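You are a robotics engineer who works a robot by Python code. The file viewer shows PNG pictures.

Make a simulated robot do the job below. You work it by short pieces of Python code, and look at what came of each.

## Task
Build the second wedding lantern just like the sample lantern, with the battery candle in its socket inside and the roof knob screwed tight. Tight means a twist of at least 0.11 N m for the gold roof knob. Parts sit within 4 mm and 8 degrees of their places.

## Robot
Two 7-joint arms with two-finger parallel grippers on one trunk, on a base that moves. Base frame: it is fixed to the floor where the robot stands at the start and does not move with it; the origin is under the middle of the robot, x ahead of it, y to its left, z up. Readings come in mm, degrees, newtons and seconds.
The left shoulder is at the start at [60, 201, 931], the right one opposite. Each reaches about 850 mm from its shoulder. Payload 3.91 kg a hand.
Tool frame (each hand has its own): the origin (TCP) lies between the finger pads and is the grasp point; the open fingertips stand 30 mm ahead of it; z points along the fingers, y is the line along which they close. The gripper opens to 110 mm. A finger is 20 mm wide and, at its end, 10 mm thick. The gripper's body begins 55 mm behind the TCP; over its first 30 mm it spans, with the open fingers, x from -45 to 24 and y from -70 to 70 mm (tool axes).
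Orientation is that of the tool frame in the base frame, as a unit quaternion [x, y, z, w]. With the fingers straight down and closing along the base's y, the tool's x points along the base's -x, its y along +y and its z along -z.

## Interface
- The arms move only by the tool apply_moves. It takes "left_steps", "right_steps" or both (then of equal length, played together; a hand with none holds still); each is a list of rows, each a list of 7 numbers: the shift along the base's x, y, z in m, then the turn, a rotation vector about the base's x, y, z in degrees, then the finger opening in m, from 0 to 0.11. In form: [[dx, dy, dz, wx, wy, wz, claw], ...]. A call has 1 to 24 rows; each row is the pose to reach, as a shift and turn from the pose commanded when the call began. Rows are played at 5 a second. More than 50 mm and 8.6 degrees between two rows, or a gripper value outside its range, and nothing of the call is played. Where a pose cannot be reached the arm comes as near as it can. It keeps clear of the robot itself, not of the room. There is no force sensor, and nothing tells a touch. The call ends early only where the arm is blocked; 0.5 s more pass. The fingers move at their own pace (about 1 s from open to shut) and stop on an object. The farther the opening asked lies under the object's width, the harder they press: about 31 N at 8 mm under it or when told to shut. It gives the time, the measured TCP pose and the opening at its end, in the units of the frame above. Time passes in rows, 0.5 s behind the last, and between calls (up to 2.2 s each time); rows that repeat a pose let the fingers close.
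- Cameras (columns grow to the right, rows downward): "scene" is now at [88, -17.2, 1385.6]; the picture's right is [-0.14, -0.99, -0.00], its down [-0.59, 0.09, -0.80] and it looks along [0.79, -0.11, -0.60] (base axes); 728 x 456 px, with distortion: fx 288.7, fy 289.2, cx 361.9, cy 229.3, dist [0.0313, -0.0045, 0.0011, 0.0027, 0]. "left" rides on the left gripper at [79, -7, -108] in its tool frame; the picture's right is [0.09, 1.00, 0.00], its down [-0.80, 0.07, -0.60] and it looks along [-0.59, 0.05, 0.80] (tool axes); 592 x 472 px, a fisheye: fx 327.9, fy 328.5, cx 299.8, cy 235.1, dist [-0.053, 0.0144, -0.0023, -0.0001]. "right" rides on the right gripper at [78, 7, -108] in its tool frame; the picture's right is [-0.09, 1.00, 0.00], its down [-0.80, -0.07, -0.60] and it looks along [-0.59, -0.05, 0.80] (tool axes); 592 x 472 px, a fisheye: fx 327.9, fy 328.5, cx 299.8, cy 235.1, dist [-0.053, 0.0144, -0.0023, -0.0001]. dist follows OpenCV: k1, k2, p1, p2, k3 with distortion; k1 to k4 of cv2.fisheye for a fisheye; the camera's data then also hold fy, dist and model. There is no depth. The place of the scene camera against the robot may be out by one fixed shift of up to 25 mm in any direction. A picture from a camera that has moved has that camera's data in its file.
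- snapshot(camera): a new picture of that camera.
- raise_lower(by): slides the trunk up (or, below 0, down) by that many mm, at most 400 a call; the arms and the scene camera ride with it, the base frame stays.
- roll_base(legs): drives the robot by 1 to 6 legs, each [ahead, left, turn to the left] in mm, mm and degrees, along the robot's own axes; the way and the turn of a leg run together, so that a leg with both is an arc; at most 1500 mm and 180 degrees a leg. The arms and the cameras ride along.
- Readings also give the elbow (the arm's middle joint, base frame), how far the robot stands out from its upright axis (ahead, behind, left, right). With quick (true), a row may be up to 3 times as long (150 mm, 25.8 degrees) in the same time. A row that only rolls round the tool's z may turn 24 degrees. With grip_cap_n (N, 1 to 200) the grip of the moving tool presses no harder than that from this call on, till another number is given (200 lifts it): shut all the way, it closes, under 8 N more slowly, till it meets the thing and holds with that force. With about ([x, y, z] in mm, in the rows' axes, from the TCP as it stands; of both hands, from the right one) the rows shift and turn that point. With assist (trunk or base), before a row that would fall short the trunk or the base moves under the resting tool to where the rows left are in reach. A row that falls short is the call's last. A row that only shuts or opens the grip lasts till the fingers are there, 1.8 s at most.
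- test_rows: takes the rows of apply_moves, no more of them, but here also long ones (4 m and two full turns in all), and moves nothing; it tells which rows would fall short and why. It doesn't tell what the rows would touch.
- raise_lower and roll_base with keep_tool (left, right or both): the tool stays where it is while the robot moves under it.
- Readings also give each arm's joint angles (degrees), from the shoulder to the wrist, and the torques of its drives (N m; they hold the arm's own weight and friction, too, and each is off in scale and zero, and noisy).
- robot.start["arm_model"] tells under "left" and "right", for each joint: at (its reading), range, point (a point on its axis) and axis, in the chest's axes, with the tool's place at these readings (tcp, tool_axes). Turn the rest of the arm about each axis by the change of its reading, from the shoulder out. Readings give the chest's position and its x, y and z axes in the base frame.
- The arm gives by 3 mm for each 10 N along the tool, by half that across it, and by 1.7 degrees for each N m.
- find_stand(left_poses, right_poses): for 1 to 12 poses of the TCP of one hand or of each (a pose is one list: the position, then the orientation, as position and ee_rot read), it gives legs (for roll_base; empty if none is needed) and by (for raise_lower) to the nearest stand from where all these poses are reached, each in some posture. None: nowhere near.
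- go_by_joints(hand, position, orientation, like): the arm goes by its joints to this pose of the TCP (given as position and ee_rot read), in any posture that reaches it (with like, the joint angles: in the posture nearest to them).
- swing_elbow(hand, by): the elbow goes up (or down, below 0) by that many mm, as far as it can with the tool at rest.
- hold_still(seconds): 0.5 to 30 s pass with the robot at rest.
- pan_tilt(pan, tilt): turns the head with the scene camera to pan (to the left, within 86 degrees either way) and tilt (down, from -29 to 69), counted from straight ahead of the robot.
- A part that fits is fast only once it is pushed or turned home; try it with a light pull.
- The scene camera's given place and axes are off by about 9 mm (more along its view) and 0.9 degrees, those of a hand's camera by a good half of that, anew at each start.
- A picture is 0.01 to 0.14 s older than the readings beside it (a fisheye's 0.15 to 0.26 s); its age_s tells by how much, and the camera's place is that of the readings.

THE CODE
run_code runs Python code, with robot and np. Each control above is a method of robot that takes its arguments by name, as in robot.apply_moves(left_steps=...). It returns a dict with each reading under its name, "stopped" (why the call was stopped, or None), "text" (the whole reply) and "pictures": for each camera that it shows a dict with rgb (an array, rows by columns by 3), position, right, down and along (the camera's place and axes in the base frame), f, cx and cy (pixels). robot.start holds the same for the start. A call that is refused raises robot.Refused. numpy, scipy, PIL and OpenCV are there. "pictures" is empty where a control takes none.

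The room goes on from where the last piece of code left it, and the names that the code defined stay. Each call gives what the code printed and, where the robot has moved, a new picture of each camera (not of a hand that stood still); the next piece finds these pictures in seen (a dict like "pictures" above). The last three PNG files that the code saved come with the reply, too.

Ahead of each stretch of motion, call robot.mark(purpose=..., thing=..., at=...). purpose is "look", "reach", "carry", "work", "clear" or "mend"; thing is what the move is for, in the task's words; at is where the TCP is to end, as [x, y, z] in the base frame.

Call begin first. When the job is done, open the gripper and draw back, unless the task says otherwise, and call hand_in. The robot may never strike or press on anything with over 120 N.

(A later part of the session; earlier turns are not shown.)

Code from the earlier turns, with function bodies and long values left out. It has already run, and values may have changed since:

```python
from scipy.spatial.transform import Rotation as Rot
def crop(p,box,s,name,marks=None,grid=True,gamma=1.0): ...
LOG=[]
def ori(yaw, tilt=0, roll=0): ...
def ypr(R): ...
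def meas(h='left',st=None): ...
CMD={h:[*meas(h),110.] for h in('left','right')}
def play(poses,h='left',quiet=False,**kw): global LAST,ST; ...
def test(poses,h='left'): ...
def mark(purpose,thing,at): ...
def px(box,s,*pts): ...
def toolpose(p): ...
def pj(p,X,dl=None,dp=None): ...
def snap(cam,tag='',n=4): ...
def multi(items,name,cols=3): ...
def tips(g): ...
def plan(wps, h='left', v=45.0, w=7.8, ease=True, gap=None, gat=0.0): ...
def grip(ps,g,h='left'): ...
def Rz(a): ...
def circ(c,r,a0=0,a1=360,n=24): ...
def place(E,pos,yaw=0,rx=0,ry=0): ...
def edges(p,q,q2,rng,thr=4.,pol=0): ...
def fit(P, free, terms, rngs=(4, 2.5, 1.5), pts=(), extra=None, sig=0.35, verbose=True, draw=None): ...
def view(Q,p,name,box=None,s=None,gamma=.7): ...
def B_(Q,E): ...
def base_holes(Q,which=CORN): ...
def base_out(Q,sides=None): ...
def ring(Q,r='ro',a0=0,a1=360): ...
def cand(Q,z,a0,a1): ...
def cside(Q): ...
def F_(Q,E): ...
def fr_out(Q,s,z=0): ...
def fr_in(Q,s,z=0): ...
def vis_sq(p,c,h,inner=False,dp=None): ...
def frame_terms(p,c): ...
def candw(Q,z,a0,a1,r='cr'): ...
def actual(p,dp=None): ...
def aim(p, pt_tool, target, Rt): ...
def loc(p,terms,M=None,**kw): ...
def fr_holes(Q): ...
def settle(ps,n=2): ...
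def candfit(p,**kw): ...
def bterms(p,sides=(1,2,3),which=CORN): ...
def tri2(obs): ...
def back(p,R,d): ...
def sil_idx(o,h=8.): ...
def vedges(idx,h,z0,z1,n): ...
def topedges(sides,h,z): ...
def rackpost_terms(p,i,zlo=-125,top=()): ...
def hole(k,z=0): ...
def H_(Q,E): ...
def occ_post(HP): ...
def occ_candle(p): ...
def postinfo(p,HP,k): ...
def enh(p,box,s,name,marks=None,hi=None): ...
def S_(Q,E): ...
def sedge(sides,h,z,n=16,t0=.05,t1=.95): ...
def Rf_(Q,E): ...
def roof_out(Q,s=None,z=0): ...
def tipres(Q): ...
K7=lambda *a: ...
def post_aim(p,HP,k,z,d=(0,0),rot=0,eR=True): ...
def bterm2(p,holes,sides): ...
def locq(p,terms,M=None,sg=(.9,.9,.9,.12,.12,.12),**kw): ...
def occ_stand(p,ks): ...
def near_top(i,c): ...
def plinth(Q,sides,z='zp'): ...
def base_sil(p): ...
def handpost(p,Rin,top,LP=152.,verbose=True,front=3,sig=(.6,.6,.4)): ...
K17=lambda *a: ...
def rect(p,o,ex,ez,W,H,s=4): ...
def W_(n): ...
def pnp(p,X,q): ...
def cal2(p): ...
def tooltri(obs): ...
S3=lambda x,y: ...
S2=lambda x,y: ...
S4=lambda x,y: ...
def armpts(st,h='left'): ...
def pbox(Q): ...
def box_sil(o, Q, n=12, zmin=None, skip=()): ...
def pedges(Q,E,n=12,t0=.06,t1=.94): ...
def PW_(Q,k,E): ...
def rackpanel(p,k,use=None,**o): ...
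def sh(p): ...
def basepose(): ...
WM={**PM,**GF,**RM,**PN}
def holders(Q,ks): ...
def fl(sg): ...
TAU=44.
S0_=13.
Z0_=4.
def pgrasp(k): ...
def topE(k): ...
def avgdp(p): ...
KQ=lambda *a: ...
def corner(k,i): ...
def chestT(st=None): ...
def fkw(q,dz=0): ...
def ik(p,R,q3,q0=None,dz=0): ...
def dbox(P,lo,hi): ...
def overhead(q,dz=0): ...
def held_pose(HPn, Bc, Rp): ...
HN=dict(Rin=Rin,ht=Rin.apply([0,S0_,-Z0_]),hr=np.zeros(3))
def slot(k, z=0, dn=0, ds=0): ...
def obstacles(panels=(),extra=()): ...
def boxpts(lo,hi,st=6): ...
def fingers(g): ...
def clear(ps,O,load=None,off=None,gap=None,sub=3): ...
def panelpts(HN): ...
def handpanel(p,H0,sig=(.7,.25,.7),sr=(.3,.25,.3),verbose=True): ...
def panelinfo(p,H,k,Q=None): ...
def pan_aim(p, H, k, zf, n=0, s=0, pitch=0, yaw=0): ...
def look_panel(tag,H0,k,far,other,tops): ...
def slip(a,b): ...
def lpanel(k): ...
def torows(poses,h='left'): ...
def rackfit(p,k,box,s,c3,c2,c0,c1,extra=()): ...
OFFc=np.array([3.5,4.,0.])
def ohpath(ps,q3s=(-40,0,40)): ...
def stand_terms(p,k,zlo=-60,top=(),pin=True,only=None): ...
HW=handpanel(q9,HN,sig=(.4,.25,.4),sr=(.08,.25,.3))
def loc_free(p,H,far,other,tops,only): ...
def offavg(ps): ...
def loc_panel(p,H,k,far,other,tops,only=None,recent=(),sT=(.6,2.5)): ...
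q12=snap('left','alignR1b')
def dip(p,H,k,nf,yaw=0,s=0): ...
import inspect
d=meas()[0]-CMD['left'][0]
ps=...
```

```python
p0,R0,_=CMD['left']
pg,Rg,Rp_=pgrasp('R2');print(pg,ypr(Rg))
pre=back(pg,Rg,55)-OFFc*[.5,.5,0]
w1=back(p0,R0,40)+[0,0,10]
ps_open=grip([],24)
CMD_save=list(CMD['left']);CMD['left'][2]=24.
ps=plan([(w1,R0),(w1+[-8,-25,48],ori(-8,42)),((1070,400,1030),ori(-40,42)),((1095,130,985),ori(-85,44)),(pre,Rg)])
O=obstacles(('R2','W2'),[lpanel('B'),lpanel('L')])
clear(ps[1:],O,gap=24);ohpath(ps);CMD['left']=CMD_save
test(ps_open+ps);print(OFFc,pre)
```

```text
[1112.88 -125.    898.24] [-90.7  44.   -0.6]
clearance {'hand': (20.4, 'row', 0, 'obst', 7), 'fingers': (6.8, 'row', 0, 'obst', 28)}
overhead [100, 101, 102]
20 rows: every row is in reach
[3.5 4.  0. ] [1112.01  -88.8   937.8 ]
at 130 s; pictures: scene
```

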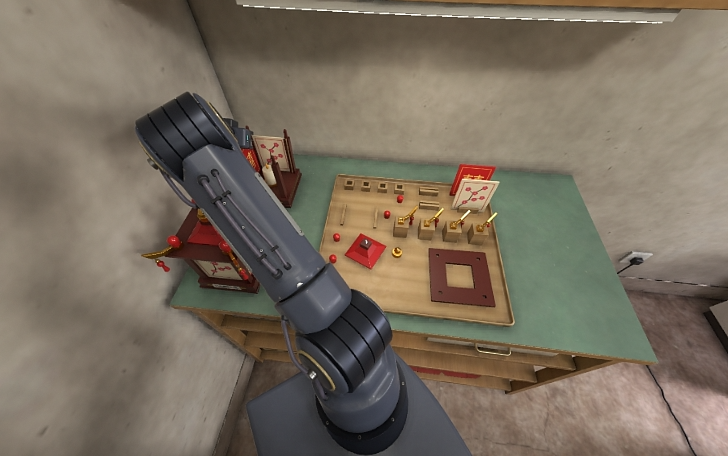

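```python
mark('clear','red panel',w1)
play(ps_open,quiet=True)
mark('reach','red panel',pg)
play(settle(ps))
q14=snap('left','preR2');q14['dp']=avgdp(q14)
c=PW_(WM,'R2',pbox(WM)) if True else None
print(pj(q14,c,None,q14['dp']).round(1))
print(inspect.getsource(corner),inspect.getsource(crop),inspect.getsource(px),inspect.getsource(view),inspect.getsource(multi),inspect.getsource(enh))
```

```text
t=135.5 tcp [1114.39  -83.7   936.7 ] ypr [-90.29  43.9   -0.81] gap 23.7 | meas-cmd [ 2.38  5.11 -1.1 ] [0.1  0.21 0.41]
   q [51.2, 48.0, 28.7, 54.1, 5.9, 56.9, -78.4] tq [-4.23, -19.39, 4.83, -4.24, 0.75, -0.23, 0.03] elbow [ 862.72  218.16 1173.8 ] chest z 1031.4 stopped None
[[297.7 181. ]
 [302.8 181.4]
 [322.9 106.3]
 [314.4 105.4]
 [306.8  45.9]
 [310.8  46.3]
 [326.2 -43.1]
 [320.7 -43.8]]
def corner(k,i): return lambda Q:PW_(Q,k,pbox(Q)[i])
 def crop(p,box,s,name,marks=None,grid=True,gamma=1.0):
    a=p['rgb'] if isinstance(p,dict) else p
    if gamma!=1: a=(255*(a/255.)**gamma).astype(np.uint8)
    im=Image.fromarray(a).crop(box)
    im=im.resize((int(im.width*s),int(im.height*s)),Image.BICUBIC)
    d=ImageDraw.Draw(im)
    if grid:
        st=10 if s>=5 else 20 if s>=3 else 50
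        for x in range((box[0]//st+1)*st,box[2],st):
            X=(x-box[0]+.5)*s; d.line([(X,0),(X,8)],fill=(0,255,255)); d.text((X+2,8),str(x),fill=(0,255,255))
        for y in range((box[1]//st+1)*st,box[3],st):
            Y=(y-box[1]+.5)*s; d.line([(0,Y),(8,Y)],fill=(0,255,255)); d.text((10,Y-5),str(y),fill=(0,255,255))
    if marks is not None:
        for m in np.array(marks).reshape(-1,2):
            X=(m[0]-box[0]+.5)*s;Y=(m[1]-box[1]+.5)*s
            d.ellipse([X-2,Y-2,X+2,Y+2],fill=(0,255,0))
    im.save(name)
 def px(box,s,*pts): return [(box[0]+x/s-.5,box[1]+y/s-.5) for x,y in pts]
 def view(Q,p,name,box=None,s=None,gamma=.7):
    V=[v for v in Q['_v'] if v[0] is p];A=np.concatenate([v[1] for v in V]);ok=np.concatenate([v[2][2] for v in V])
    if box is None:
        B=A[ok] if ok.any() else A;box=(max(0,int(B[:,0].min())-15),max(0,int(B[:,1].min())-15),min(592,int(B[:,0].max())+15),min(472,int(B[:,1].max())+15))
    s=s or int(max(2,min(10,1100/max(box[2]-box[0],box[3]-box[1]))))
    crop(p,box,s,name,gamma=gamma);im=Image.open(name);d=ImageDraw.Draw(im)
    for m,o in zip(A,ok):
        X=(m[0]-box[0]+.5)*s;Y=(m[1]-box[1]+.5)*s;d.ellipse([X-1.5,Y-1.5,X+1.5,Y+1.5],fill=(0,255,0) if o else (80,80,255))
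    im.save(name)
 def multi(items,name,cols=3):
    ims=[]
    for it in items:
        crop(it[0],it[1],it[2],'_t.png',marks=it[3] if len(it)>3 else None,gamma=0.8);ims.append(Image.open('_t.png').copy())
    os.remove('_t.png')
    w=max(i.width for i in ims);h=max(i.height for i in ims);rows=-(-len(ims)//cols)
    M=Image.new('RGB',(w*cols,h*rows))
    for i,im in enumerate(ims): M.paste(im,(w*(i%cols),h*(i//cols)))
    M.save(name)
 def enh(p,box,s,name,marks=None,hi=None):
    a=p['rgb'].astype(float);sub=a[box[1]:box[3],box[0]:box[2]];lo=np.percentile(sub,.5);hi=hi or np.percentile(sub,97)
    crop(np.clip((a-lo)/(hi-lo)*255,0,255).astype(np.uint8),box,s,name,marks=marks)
at 136 s; pictures: scene, left
```

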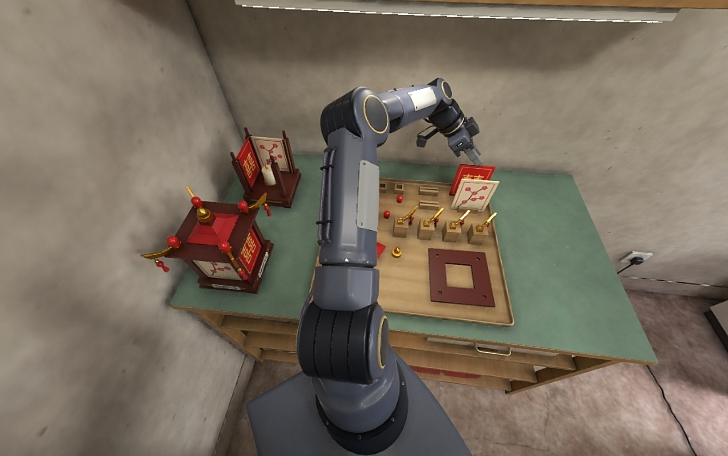

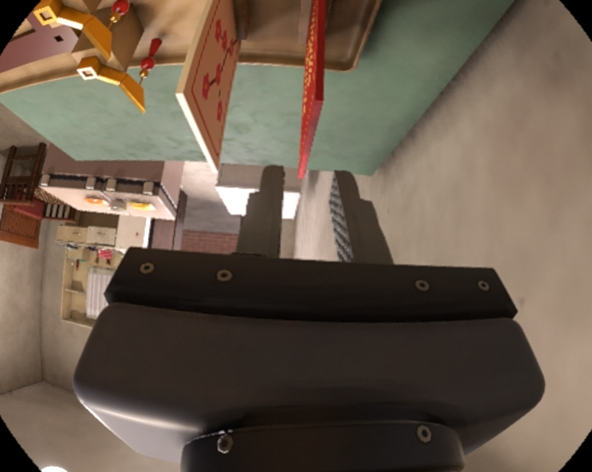

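```python
crop(q14,(280,80,340,195),8,'a.png',marks=pj(q14,c,None,q14['dp']),gamma=.7)
crop(q14,(160,60,250,190),7,'b.png',marks=pj(q14,PW_(WM,'W2',pbox(WM)),None,q14['dp']),gamma=.7)
```

```text
at 136 s; pictures: a.png, b.png
```

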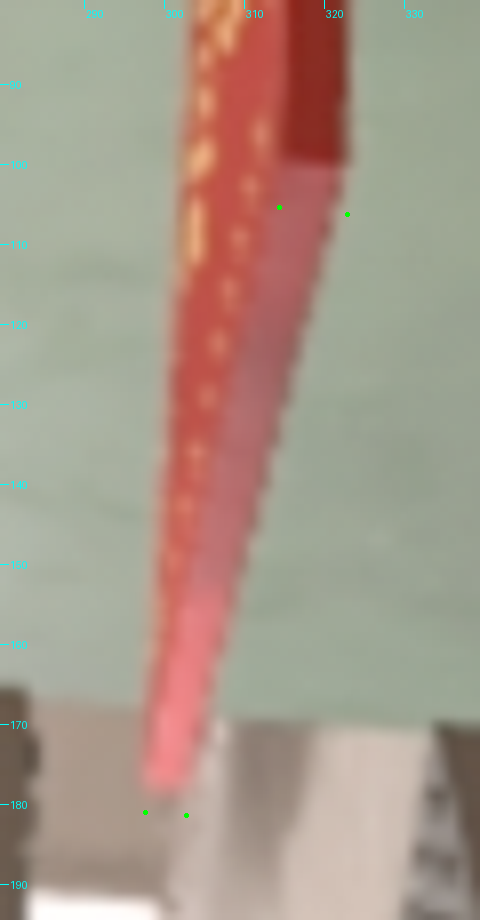

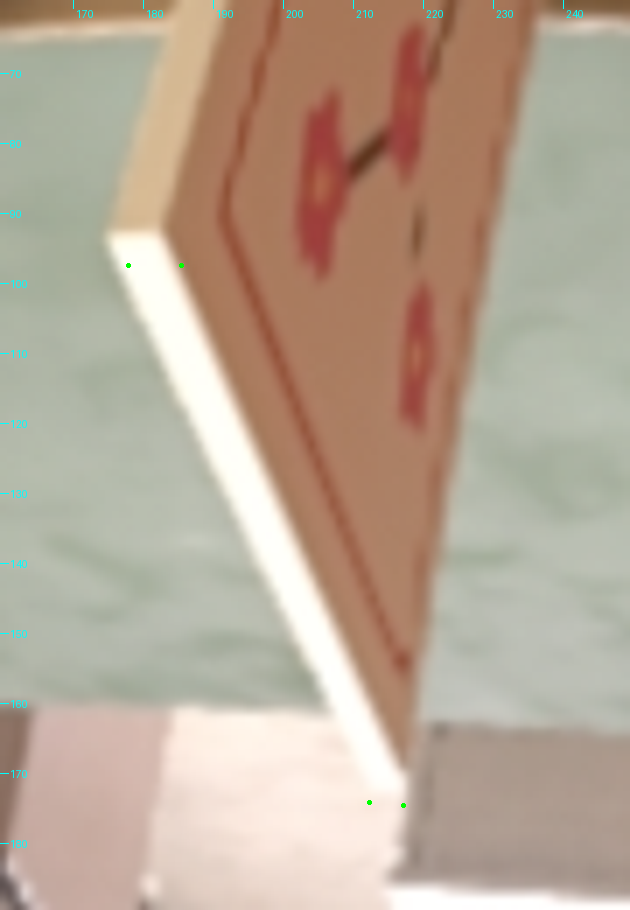

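```python
pt0=WM['ptop']
Q=rackfit(q14,'R2',(280,80,340,195),8,(281,163),(348,166),(141,789),(186,793))
print(WM['R2'],WM['ptop'])
ptR=WM['ptop']
Q2=fit(WM,{'W2':[3,3,1,1.]},[(q14,lambda Q:PW_(Q,'W2',pedges(Q,[(3,0),(2,1)],10,.05,.8)),'w',dict(rng=2))],pts=[(q14,corner('W2',i),'w',px((160,60,250,190),7,c_)[0],.35) for i,c_ in((3,(106,233)),(2,(161,232)))],rngs=(.01,2,1.5))
WM['W2']=Q2['W2']
view(Q,q14,'a.png')
```

```text
R2 [1112.59 -108.96   -0.73    0.82] +- [0.07 0.76 0.09 0.15]
   ptop 893.23 +- 0.41
   n [8, 20] med|r| px 0.18
[[-0.2, -0.3], [-0.0, 0.2], [0.3, 0.1], [-0.2, -0.0]]
[1112.59 -108.96   -0.73    0.82] 893.2304604132594
   W2 [1053.   -107.58   -0.8     0.6 ] +- [0.07 0.2  0.13 0.94]
   n [20] med|r| px 0.226
at 136 s; pictures: a.png
```

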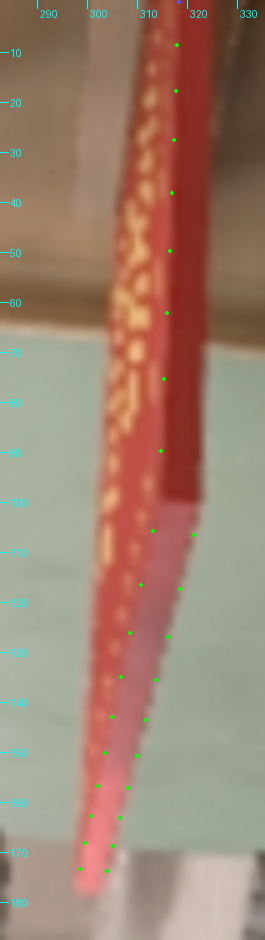

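```python
WM['ptop']=893.5
pg,Rg,Rp_=pgrasp('R2')
g,Rgc=aim(q14,np.zeros(3),pg,Rg);print(g,ypr(Rgc))
ps1=grip(plan([(g,Rgc)],v=35),0)
sv=list(CMD['left']);CMD['left']=[g,Rgc,0.]
Bc,Rp=slot('R',131+37,5,0);hp_,hR=held_pose(HN,Bc,Rp);hp_=hp_-OFFc*[.7,1.1,0];print(hp_,ypr(hR))
ps2=plan([(g+[0,0,32],Rgc),(g+[0,45,55],Rgc),((1110,100,985),ori(-70,44)),((1100,280,1035),ori(-15,44)),((1097,375,1094),ori(-1,44)),(hp_+[0,-35,3],hR),(hp_,hR)])
O=obstacles(('W2',),[lpanel('B'),lpanel('L')])
clear(ps2,O,panelpts(HN));ohpath(ps2);CMD['left']=sv
test(ps1+ps2)
```

```text
[1110.52 -127.64  898.17] [-91.07  44.14  -0.57]
[1094.37  461.95 1092.99] [-0.89 44.   -0.  ]
clearance {'hand': (37.0, 'row', 0, 'obst', 25), 'fingers': (42.8, 'row', 0, 'obst', 25), 'load': (6.0, 'row', 18, 'obst', 3)}
overhead [74, 74, 74]
22 rows: every row is in reach
at 136 s; pictures: scene
```

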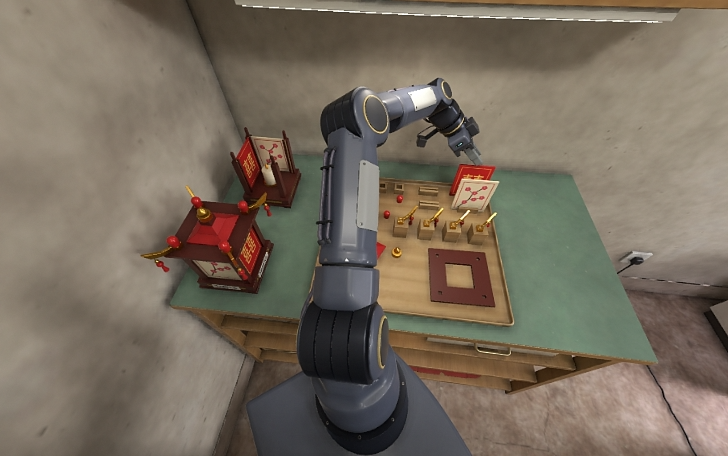

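```python
mark('reach','red panel',pg)
play(ps1,grip_cap_n=40)
```

```text
t=137.0 tcp [1111.88 -122.34  898.7 ] ypr [-90.9   43.73  -1.05] gap 2.8 | meas-cmd [1.36 5.3  0.53] [0.42 0.47 0.17]
   q [47.0, 54.2, 27.5, 50.6, 4.5, 53.7, -77.7] tq [-4.77, -19.87, 4.33, -3.98, 0.57, -0.17, 0.0] elbow [ 873.52  190.41 1148.6 ] chest z 1031.4 stopped None
at 137 s; pictures: scene, left
```

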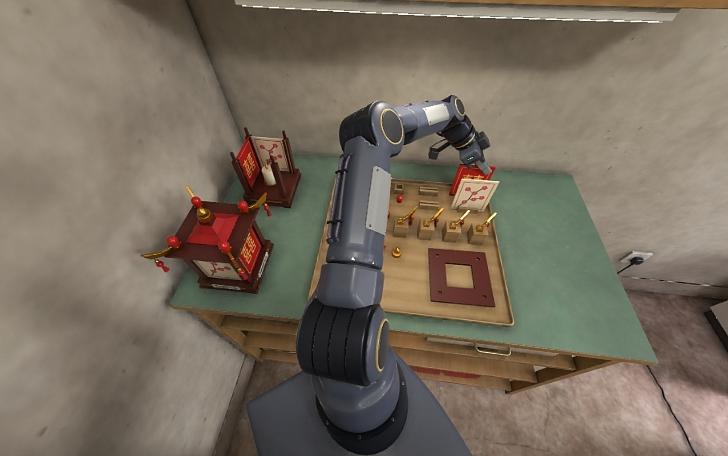

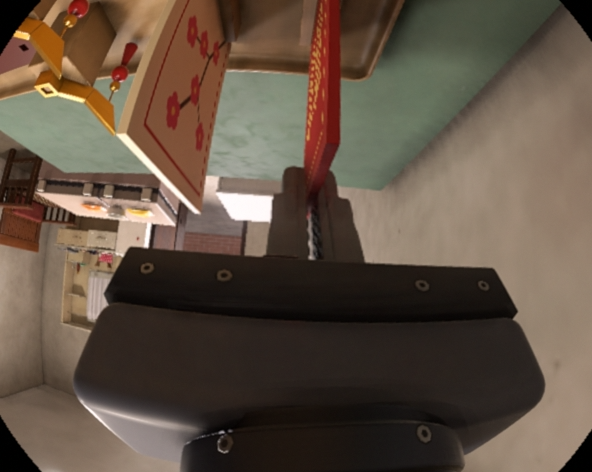

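```python
q15=snap('left','gripR2');q15['dp']=avgdp(q15)
mark('carry','red panel',hp_)
play(settle(ps2))
q16=snap('left','hoverR2')
HW=handpanel(q16,HN,sig=(.4,.25,.4),sr=(.08,.25,.3));view(HW,q16,'a.png')
```

```text
t=142.0 tcp [1097.54  465.67 1092.8 ] ypr [-0.57 44.09 -0.3 ] gap 2.8 | meas-cmd [ 3.17  3.72 -0.19] [-0.3  -0.08  0.33]
   q [95.3, 11.3, 6.9, 73.4, 33.4, 42.1, -52.8] tq [0.1, -14.63, 0.81, -6.71, 0.47, -0.55, 0.08] elbow [ 698.92  307.   1319.9 ] chest z 1031.3 stopped None
   ht [13.28  0.09 -5.81] +- [0.15 0.06 0.37]
   hr [-0.01 -0.09  0.35] +- [0.08 0.05 0.04]
   pt 1.7 +- 0.02
   n [22, 1, 4, 8, 22, 10] med|r| px 0.195
at 142 s; pictures: scene, left, a.png
```

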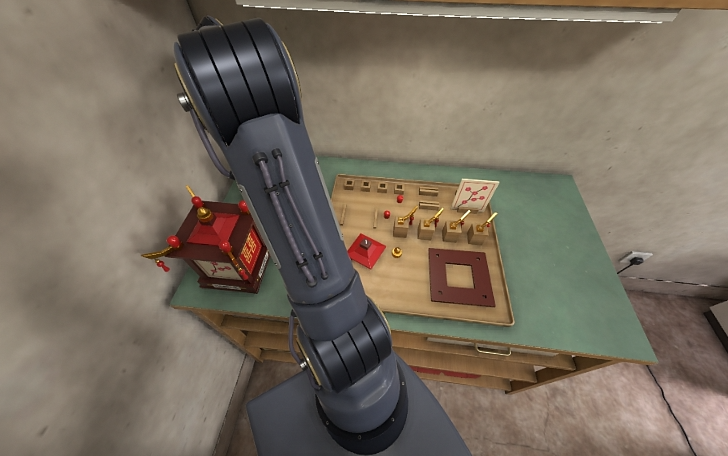

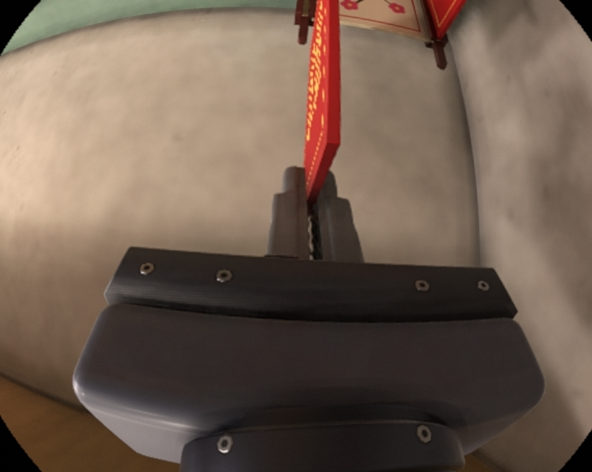

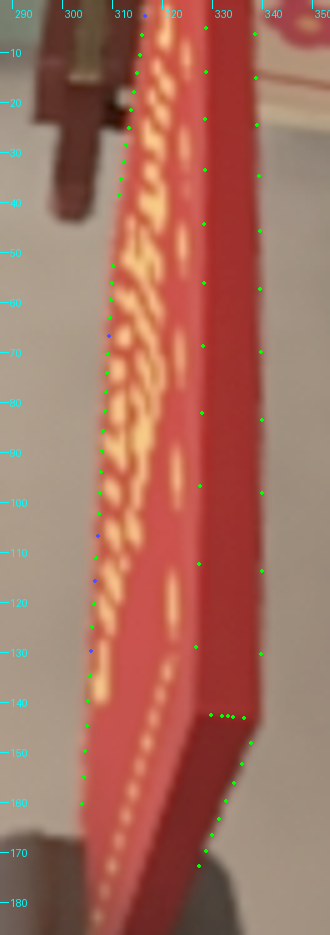

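```python
WM['TBR']=np.array([0.,-2.5])
Q=loc_panel(q16,HW,'R','BR','BL',(1,3),sT=(2.,2.))
view(Q,q16,'a.png',box=(280,0,470,80),s=7)
print(Q['TBR'],Q['TBL'],Q['tf'])
```

```text
far post n -1.12 s -0.48 other [-0.65  0.93]
far corner n 6.38 s -2.21 z 36.02 | near corner n 5.22 s -2.20 z 36.23 | rot [0.12 0.04 0.67] | act-cmd [1.13 5.32 0.14]
[-0.49 -1.11] [-0.65  0.93] (np.float64(-1.115482351321982), np.float64(-0.4752635896382787))
at 142 s; pictures: a.png
```

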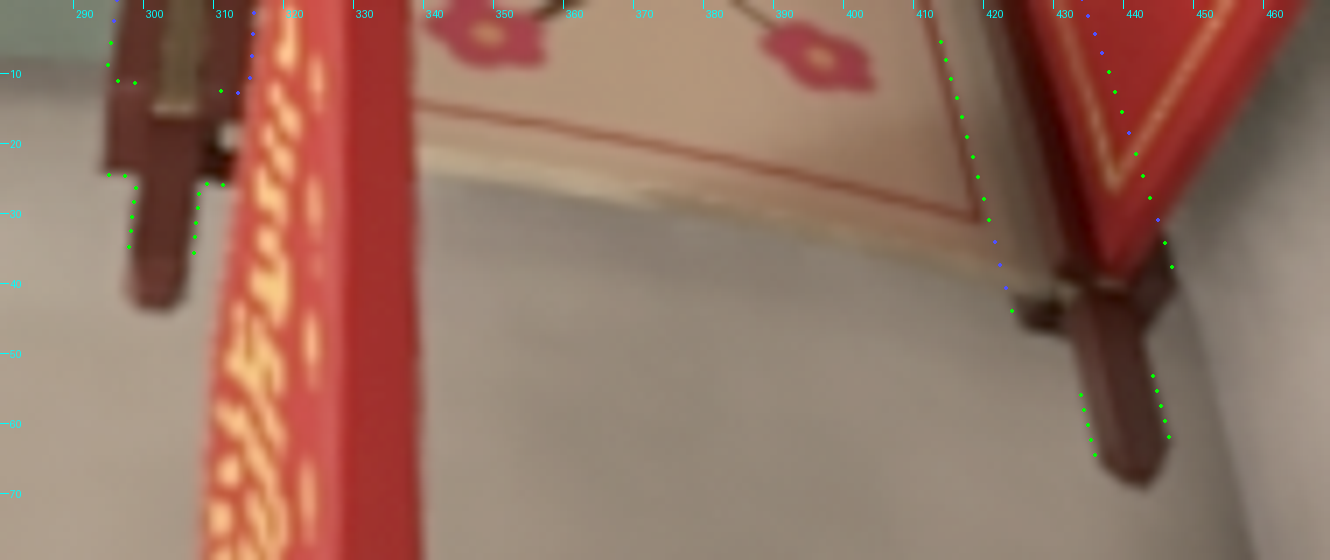

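```python
print(toolpose(q16)[0]-q16['cmd'][0],q16['dp'])
ps=[(*pan_aim(q16,HW,'R',z,n,s,0),0.) for z,n,s in ((35,0.5,-.6),(27,-.8,-.6),(14,-.8,-.6),(5,-.8,-.6))]
play(settle(ps))
q17=snap('left','alignR2');print('slip',slip(q16,q17))
WM['TBR']=Q['TBR'];WM['TBL']=Q['TBL']
Q=loc_panel(q17,HW,'R','BR','BL',(1,3),recent=[q16],sT=(1.,1.))
view(Q,q17,'a.png',box=(280,0,470,110),s=7)
```

```text
[ 1.91  3.46 -0.35] [-0.78  1.85  0.49  0.25  0.1   0.19]
t=143.2 tcp [1098.46  459.57 1061.2 ] ypr [-1.07 44.   -0.37] gap 2.8 | meas-cmd [ 2.87  4.5  -0.7 ] [-0.41  0.13  0.49]
   q [98.9, 12.7, 12.2, 77.3, 34.1, 37.3, -55.7] tq [-0.54, -15.53, 1.01, -6.27, 0.37, -0.56, 0.1] elbow [ 703.59  315.32 1315.  ] chest z 1031.1 stopped None
slip [ 0.01 -0.23]
   far post n -1.68 s -0.25 other [-0.65  0.21]
far corner n -1.90 s -0.64 z 4.42 | near corner n -2.27 s -0.64 z 4.80 | rot [0.22 0.2  0.21] | act-cmd [ 1.58  4.55 -0.3 ]
at 143 s; pictures: scene, left, a.png
```

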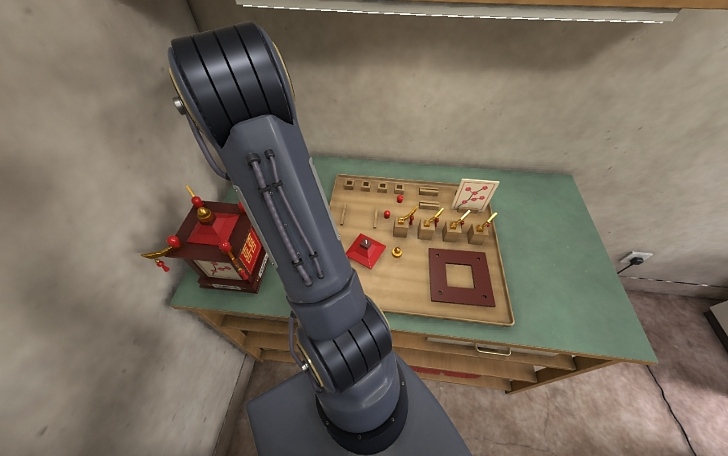

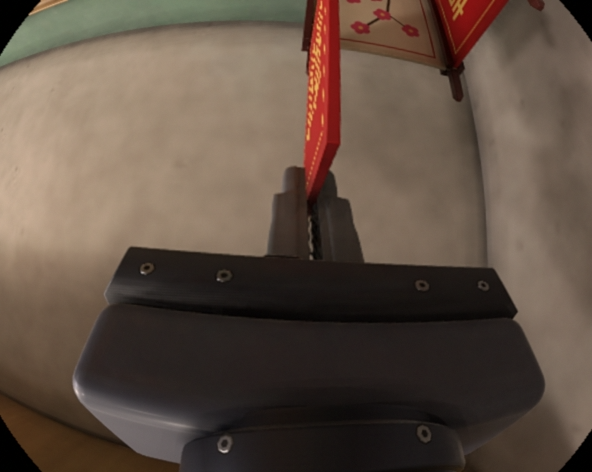

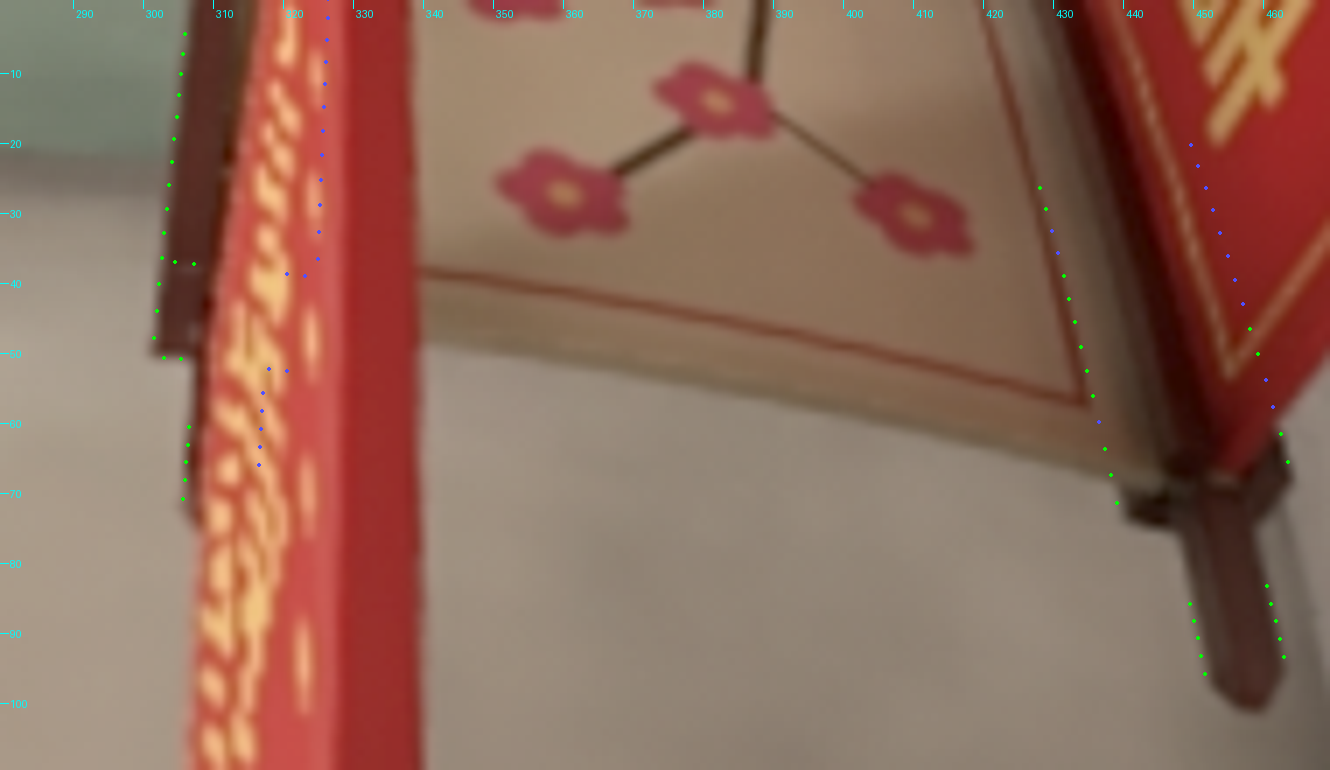

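```python
ps=dip(q17,HW,'R',-1.6,yaw=-.85,s=-.1)
mark('carry','red panel',pan_aim(q17,HW,'R',-127,0,0,0)[0])
play(settle(ps,1))
q18=snap('left','startR2');print('slip',slip(q17,q18))
Q=loc_panel(q18,HW,'R','BR','BL',(1,3),recent=[q17],sT=(1.,1.))
view(Q,q18,'a.png',box=(280,0,470,110),s=7)
```

```text
t=144.5 tcp [1097.98  460.34 1053.4 ] ypr [-2.25 44.03 -0.4 ] gap 2.8 | meas-cmd [2.15 4.78 2.06] [-0.64  0.33  0.36]
   q [99.7, 13.6, 12.9, 77.8, 35.8, 36.7, -58.6] tq [0.16, -14.85, 1.42, -6.07, 0.5, -0.56, 0.03] elbow [ 706.13  319.52 1311.3 ] chest z 1031.0 stopped None
slip [-0.02 -0.14]
   far post n -0.96 s -1.45 other [-0.96  0.24]
far corner n -0.97 s -0.53 z -5.11 | near corner n 0.56 s -0.52 z -4.84 | rot [ 0.16  0.1  -0.87] | act-cmd [1.33 5.43 0.68]
at 145 s; pictures: scene, left, a.png
```

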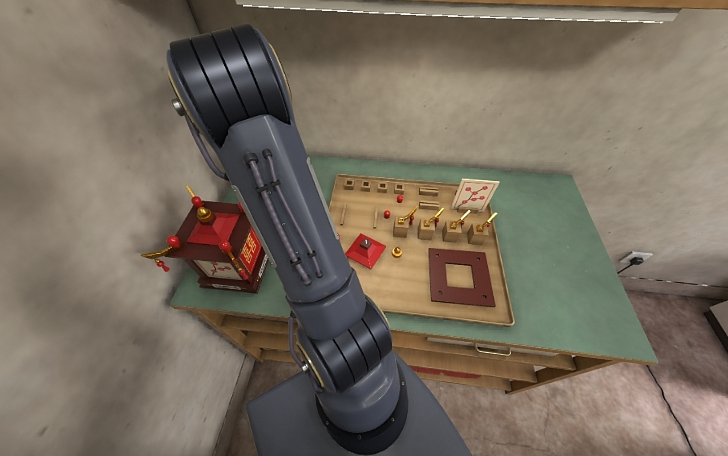

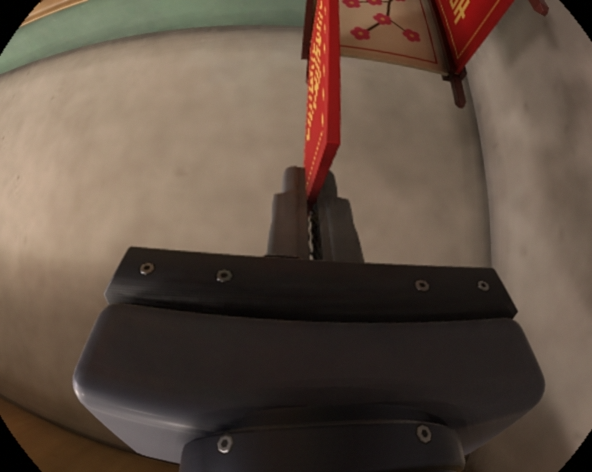

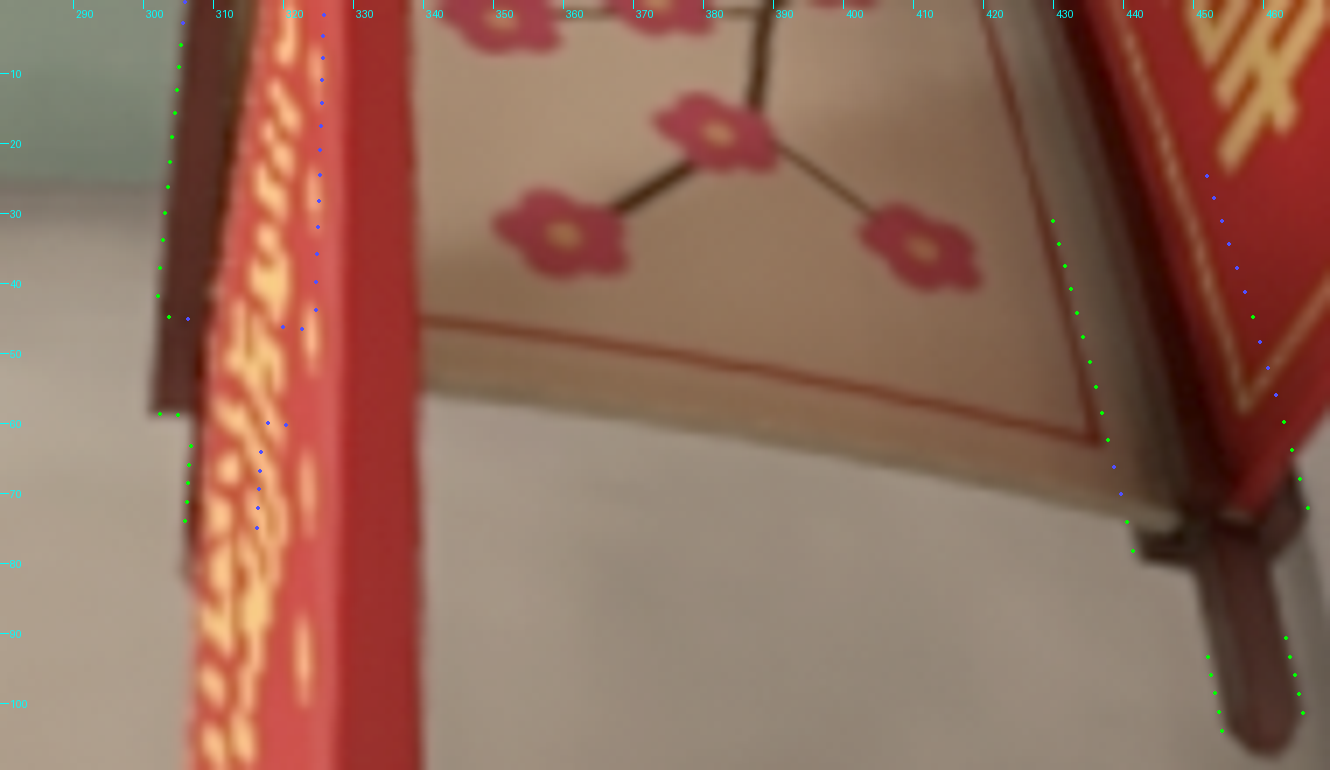

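```python
print(toolpose(q18)[0]-q18['cmd'][0])
ps=[(*pan_aim(q17,HW,'R',z,n,0,0,yw),0.) for z,n,yw in ((-10,-1.5,-.8),(-16,-1.3,-.7))]
play(ps)
d=meas()[0]-CMD['left'][0];print(d)
if d[2]<2.5:
    ps=[(*pan_aim(q17,HW,'R',z,n,0,0,yw),0.) for z,n,yw in ((-28,-1,-.5),(-44,-.7,-.3),(-62,-.5,-.1))]
    play(ps);d=meas()[0]-CMD['left'][0]
    if d[2]<2.5:
        ps=[(*pan_aim(q17,HW,'R',z,-.4,0,0),0.) for z in (-82,-102,-116,-124,-127)]
        play(ps)
```

```text
[1.49 4.08 0.34]
t=145.3 tcp [1097.97  459.67 1041.6 ] ypr [-2.25 44.03 -0.4 ] gap 2.8 | meas-cmd [2.24 3.9  0.26] [-0.64  0.33  0.21]
   q [99.9, 14.3, 13.3, 79.0, 36.9, 35.2, -60.3] tq [0.2, -15.23, 1.34, -6.16, 0.39, -0.46, 0.05] elbow [ 708.04  318.77 1310.8 ] chest z 1031.0 stopped None
[2.24 3.9  0.26]
t=146.4 tcp [1097.38  461.6   994.8 ] ypr [-1.72 44.08 -0.34] gap 2.8 | meas-cmd [ 1.64  5.41 -0.54] [-0.59  0.27  0.15]
   q [101.1, 18.1, 15.3, 82.3, 41.2, 29.1, -66.9] tq [-0.33, -16.6, 1.13, -5.79, 0.34, -0.28, 0.07] elbow [ 718.91  335.92 1298.3 ] chest z 1031.1 stopped None
t=147.7 tcp [1098.67  461.44  930.4 ] ypr [-1.77 43.9  -0.23] gap 2.8 | meas-cmd [2.94 5.22 0.06] [-0.47  0.45  0.  ]
   q [104.1, 24.9, 20.5, 85.1, 47.7, 21.3, -77.9] tq [-0.41, -16.87, 2.31, -5.45, 0.3, -0.02, 0.07] elbow [ 733.87  363.56 1275.2 ] chest z 1031.0 stopped None
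at 148 s; pictures: scene, left
```

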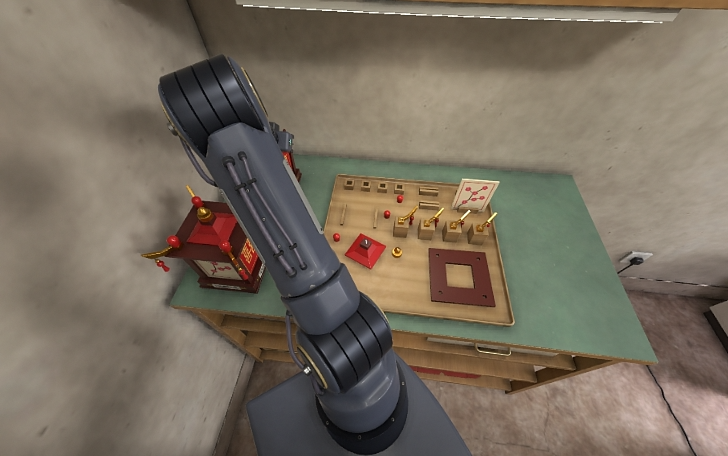

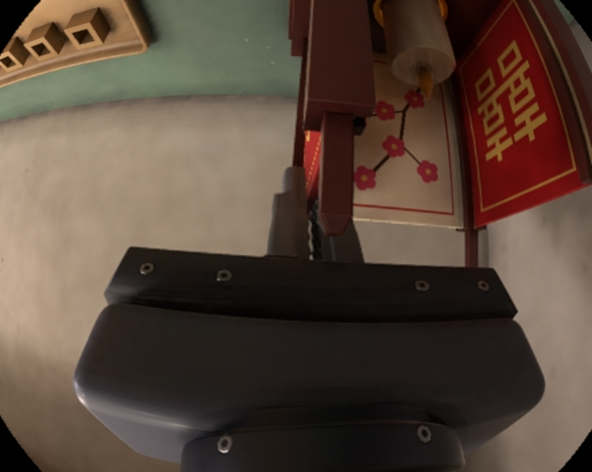

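```python
q19=snap('left','downR2');q19['dp']=avgdp(q19)
p0,R0,_=CMD['left']
pg,Rg,Rp_=pgrasp('W2');g,Rgc=aim(q14,np.zeros(3),pg,Rg);print(g,ypr(Rgc))
w1=back(p0,R0,40)+[0,0,10]
ps_open=grip([],24)
sv=list(CMD['left']);CMD['left'][2]=24.
ps=plan([(w1,R0),(w1+[-6,-22,40],ori(-8,43)),((1050,300,1010),ori(-42,43)),((1051,40,965),ori(-86,44)),(back(g,Rgc,45),Rgc),(g,Rgc)])
O=obstacles(('W2',),[lpanel('B'),lpanel('L'),lpanel('R')])
clear(ps[1:],O,gap=24);ohpath(ps);CMD['left']=sv
test(ps_open+ps)
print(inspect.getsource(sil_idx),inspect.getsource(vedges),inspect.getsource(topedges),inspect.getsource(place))
crop(q19,(280,0,592,290),4,'a.png',gamma=.6)
```

```text
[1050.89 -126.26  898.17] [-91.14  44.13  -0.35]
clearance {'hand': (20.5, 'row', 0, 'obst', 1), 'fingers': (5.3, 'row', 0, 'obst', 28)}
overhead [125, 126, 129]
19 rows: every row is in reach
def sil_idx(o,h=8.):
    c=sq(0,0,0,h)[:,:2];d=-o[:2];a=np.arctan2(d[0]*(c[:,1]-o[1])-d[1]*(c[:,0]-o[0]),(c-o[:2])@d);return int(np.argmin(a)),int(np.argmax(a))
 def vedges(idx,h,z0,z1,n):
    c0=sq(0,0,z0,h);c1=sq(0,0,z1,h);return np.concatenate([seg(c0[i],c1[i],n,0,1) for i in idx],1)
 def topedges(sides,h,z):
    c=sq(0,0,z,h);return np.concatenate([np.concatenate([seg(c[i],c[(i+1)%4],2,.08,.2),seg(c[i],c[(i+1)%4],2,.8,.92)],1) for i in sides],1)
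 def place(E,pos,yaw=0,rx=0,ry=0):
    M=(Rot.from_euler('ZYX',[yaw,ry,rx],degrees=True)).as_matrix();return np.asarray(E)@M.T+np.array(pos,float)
at 148 s; pictures: scene, a.png
```

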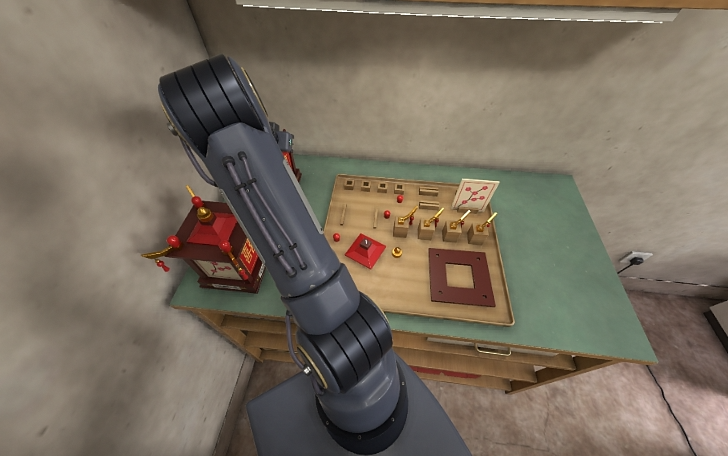

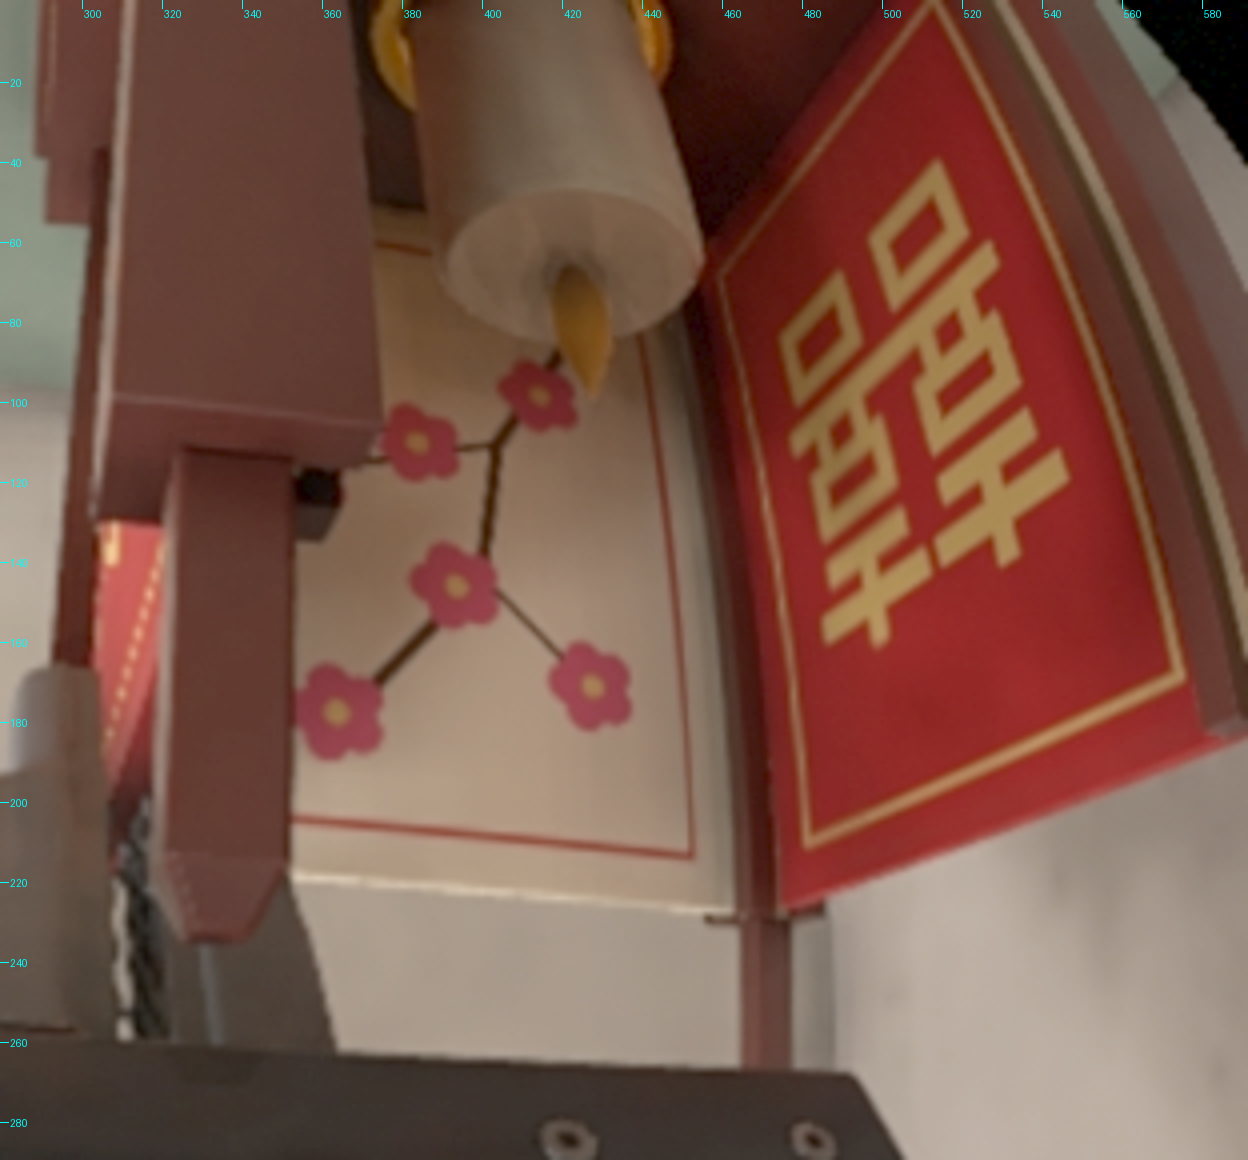

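```python
p=q19;p['dp']=avgdp(p);p['dp'][:3]=p['cmd'][0]+offavg([q19,q18,q17,q16])[0]*[1,1,0]-toolpose(p)[0];p['occ']=[];p['msk']=np.zeros((472,592),bool)
T=stand_terms(p,'FR',top=(3,1))+stand_terms(p,'BL',only=[],top=(1,))
Q=fit({**WM,'dp:downR2':p['dp']},{'dp:downR2':[.4,.4,.4,.1,.1,.1],'TFR':2.,'TBL':1.},T,rngs=(5,2.5,1.5))
view(Q,p,'a.png',box=(280,0,592,290),s=4)
print(offavg([q19,q18,q17,q16]))
```

```text
dp:downR2 [ 0.83 -0.34  1.16 -0.05 -0.01  0.05] +- [0.37 0.24 0.17 0.08 0.09 0.1 ]
   TFR [-0.69 -0.1 ] +- [0.47 0.24]
   TBL [ 1.29 -1.27] +- [0.85 0.59]
   n [22, 10, 1, 8, 0] med|r| px 0.179
(array([ 2.24,  4.38, -0.  ]), array([0.67, 0.56, 0.89]))
at 148 s; pictures: a.png
```

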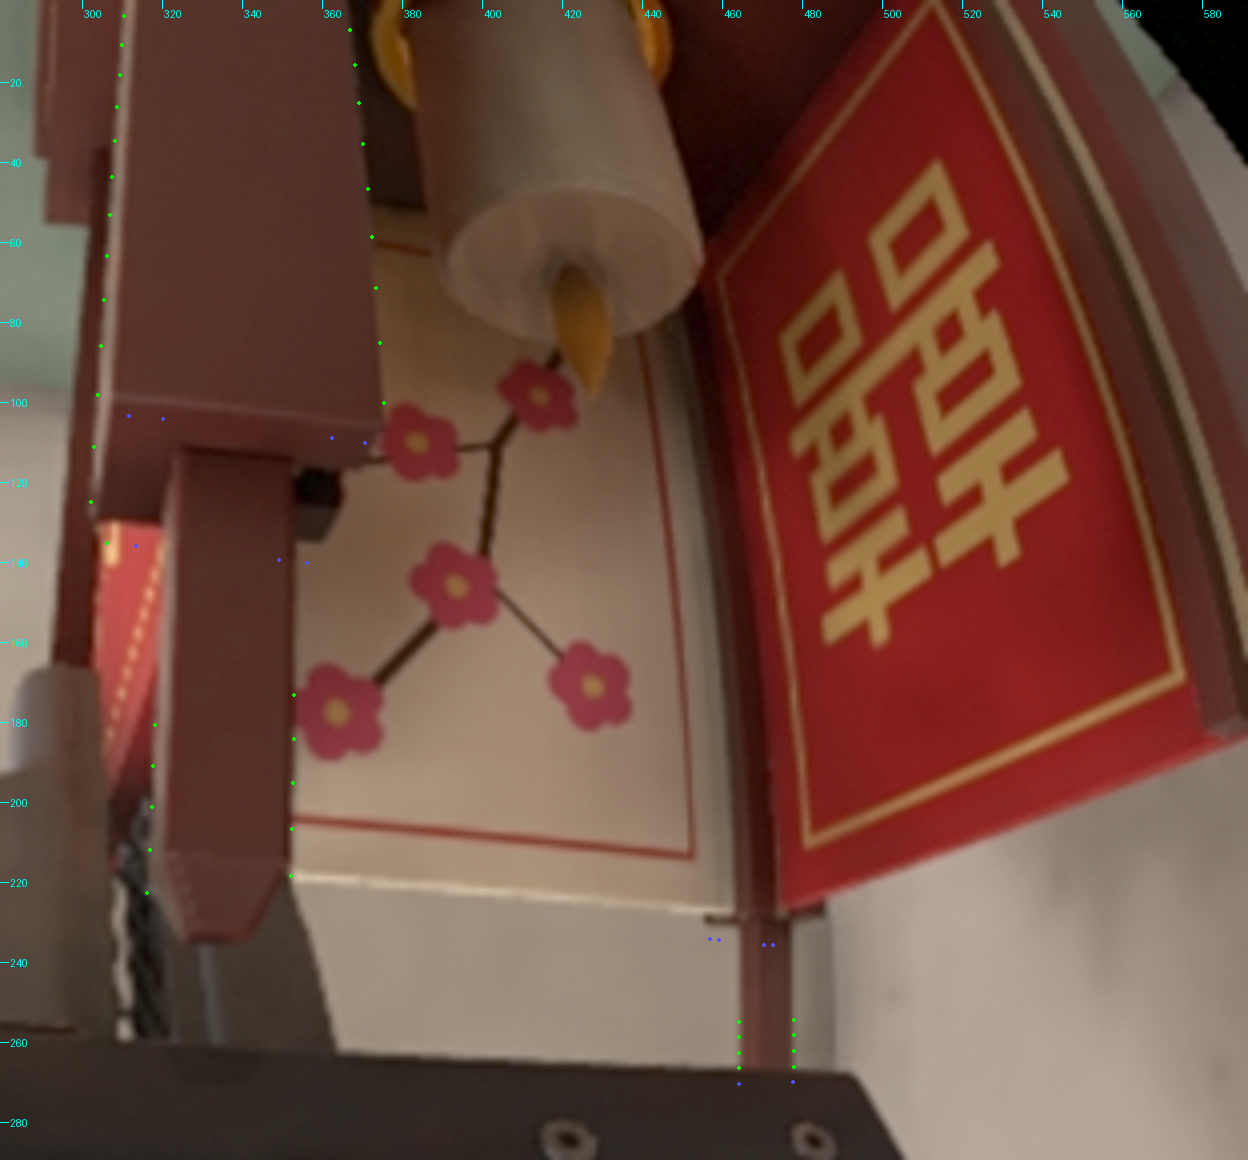

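```python
mark('clear','red panel',w1)
play(ps_open,quiet=True)
mark('reach','white panel',pg)
play(ps)
print(meas()[0]-pg)
```

```text
t=153.2 tcp [1053.54 -120.58  896.2 ] ypr [-90.72  44.19  -0.67] gap 23.8 | meas-cmd [ 2.65  5.67 -1.97] [-0.05  0.31  0.42]
   q [50.2, 46.0, 29.1, 70.8, 7.3, 41.7, -79.2] tq [-3.7, -18.33, 5.31, -3.66, 0.58, -0.27, -0.05] elbow [ 858.18  216.99 1186.3 ] chest z 1030.6 stopped None
[ 0.69 -0.01 -1.3 ]
at 153 s; pictures: scene, left
```

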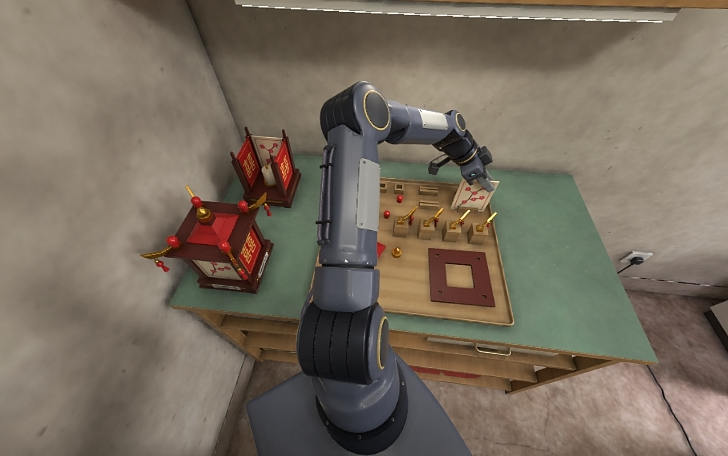

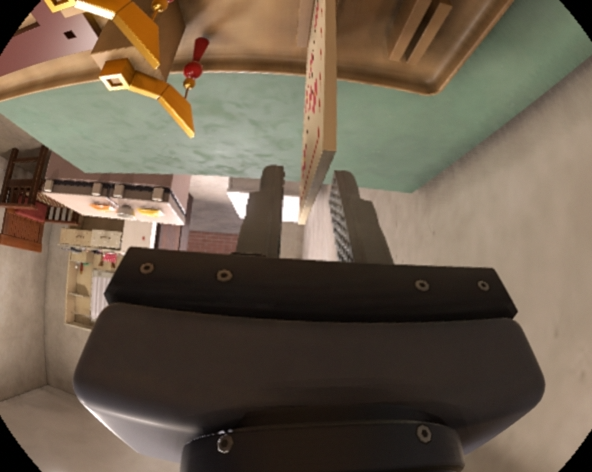

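```python
play(grip([],0),grip_cap_n=40)
q20=snap('left','gripW2');q20['dp']=avgdp(q20)
def pan_aim(p,H,k,zf,n=0,s=0,pitch=0,yaw=0,roll=0):
    Bc,Rp=slot(k,131+zf,n,s+50);Rq=Rp*Rz(yaw)*Rot.from_euler('x',pitch,degrees=True)*Rot.from_euler('y',roll,degrees=True)
    Rt=Rq*(H['Rin']*Rot.from_rotvec(np.radians(H['hr']))).inv()
    return aim(p,H_(H,np.array([0,-50,-129.])),Bc,Rt)
g,Rgc,_=CMD['left']
Bc,Rp=slot('F',131+37,7,0);hp_,hR=held_pose(HN,Bc,Rp*Rot.from_euler('y',14,degrees=True));hp_=hp_-np.array([2.2,4.4,0]);print(hp_,ypr(hR))
R1_=ori(40,40,0)
ps2=plan([(g+[0,0,32],Rgc),(g+[0,40,62],Rgc),((1050,30,1005),ori(-72,44)),((1020,200,1025),ori(-15,44)),((975,370,1065),Rot.from_euler('y',-10,degrees=True)*ori(45,44)),(hp_+[-22,-40,-2],Rot.from_euler('z',-8,degrees=True)*hR),(hp_,hR)])
O=obstacles((),[lpanel('B'),lpanel('L'),lpanel('R'),((920,-160,760),(1010,125,850))])
clear(ps2,O,panelpts(HN));ohpath(ps2);test(ps2)
for z,ro in ((37,14),(25,11),(14,7),(5,2),(1,0),(-6,0)):
    Bc,Rp=slot('F',131+z,0,0);a,b=held_pose(HN,Bc,Rp*Rot.from_euler('y',ro,degrees=True));print(z,ro,end=' ');ohpath([(a-OFFc,b,0)])
```

```text
t=153.9 tcp [1053.46 -120.4   897.7 ] ypr [-90.84  44.19  -0.79] gap 2.9 | meas-cmd [ 2.56  5.85 -0.47] [-0.05  0.44  0.31]
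   q [50.2, 45.9, 29.1, 70.9, 7.4, 41.7, -79.1] tq [-4.21, -17.53, 4.89, -4.5, 0.53, -0.13, 0.02] elbow [ 857.75  217.9  1187.7 ] chest z 1030.6 stopped None
[ 988.44  526.61 1089.04] [ 89.11  44.   -14.  ]
clearance {'hand': (63.5, 'row', 25, 'obst', 23), 'fingers': (44.7, 'row', 0, 'obst', 28), 'load': (6.5, 'row', 26, 'obst', 1)}
overhead [81, 81, 81]
27 rows: every row is in reach
37 14 overhead [76, 76, 233]
25 11 overhead [71, 71, 237]
14 7 overhead [66, 66, 240]
5 2 overhead [64, 64, 243]
1 0 overhead [64, 65, 244]
-6 0 overhead [70, 71, 246]
at 154 s; pictures: scene, left
```

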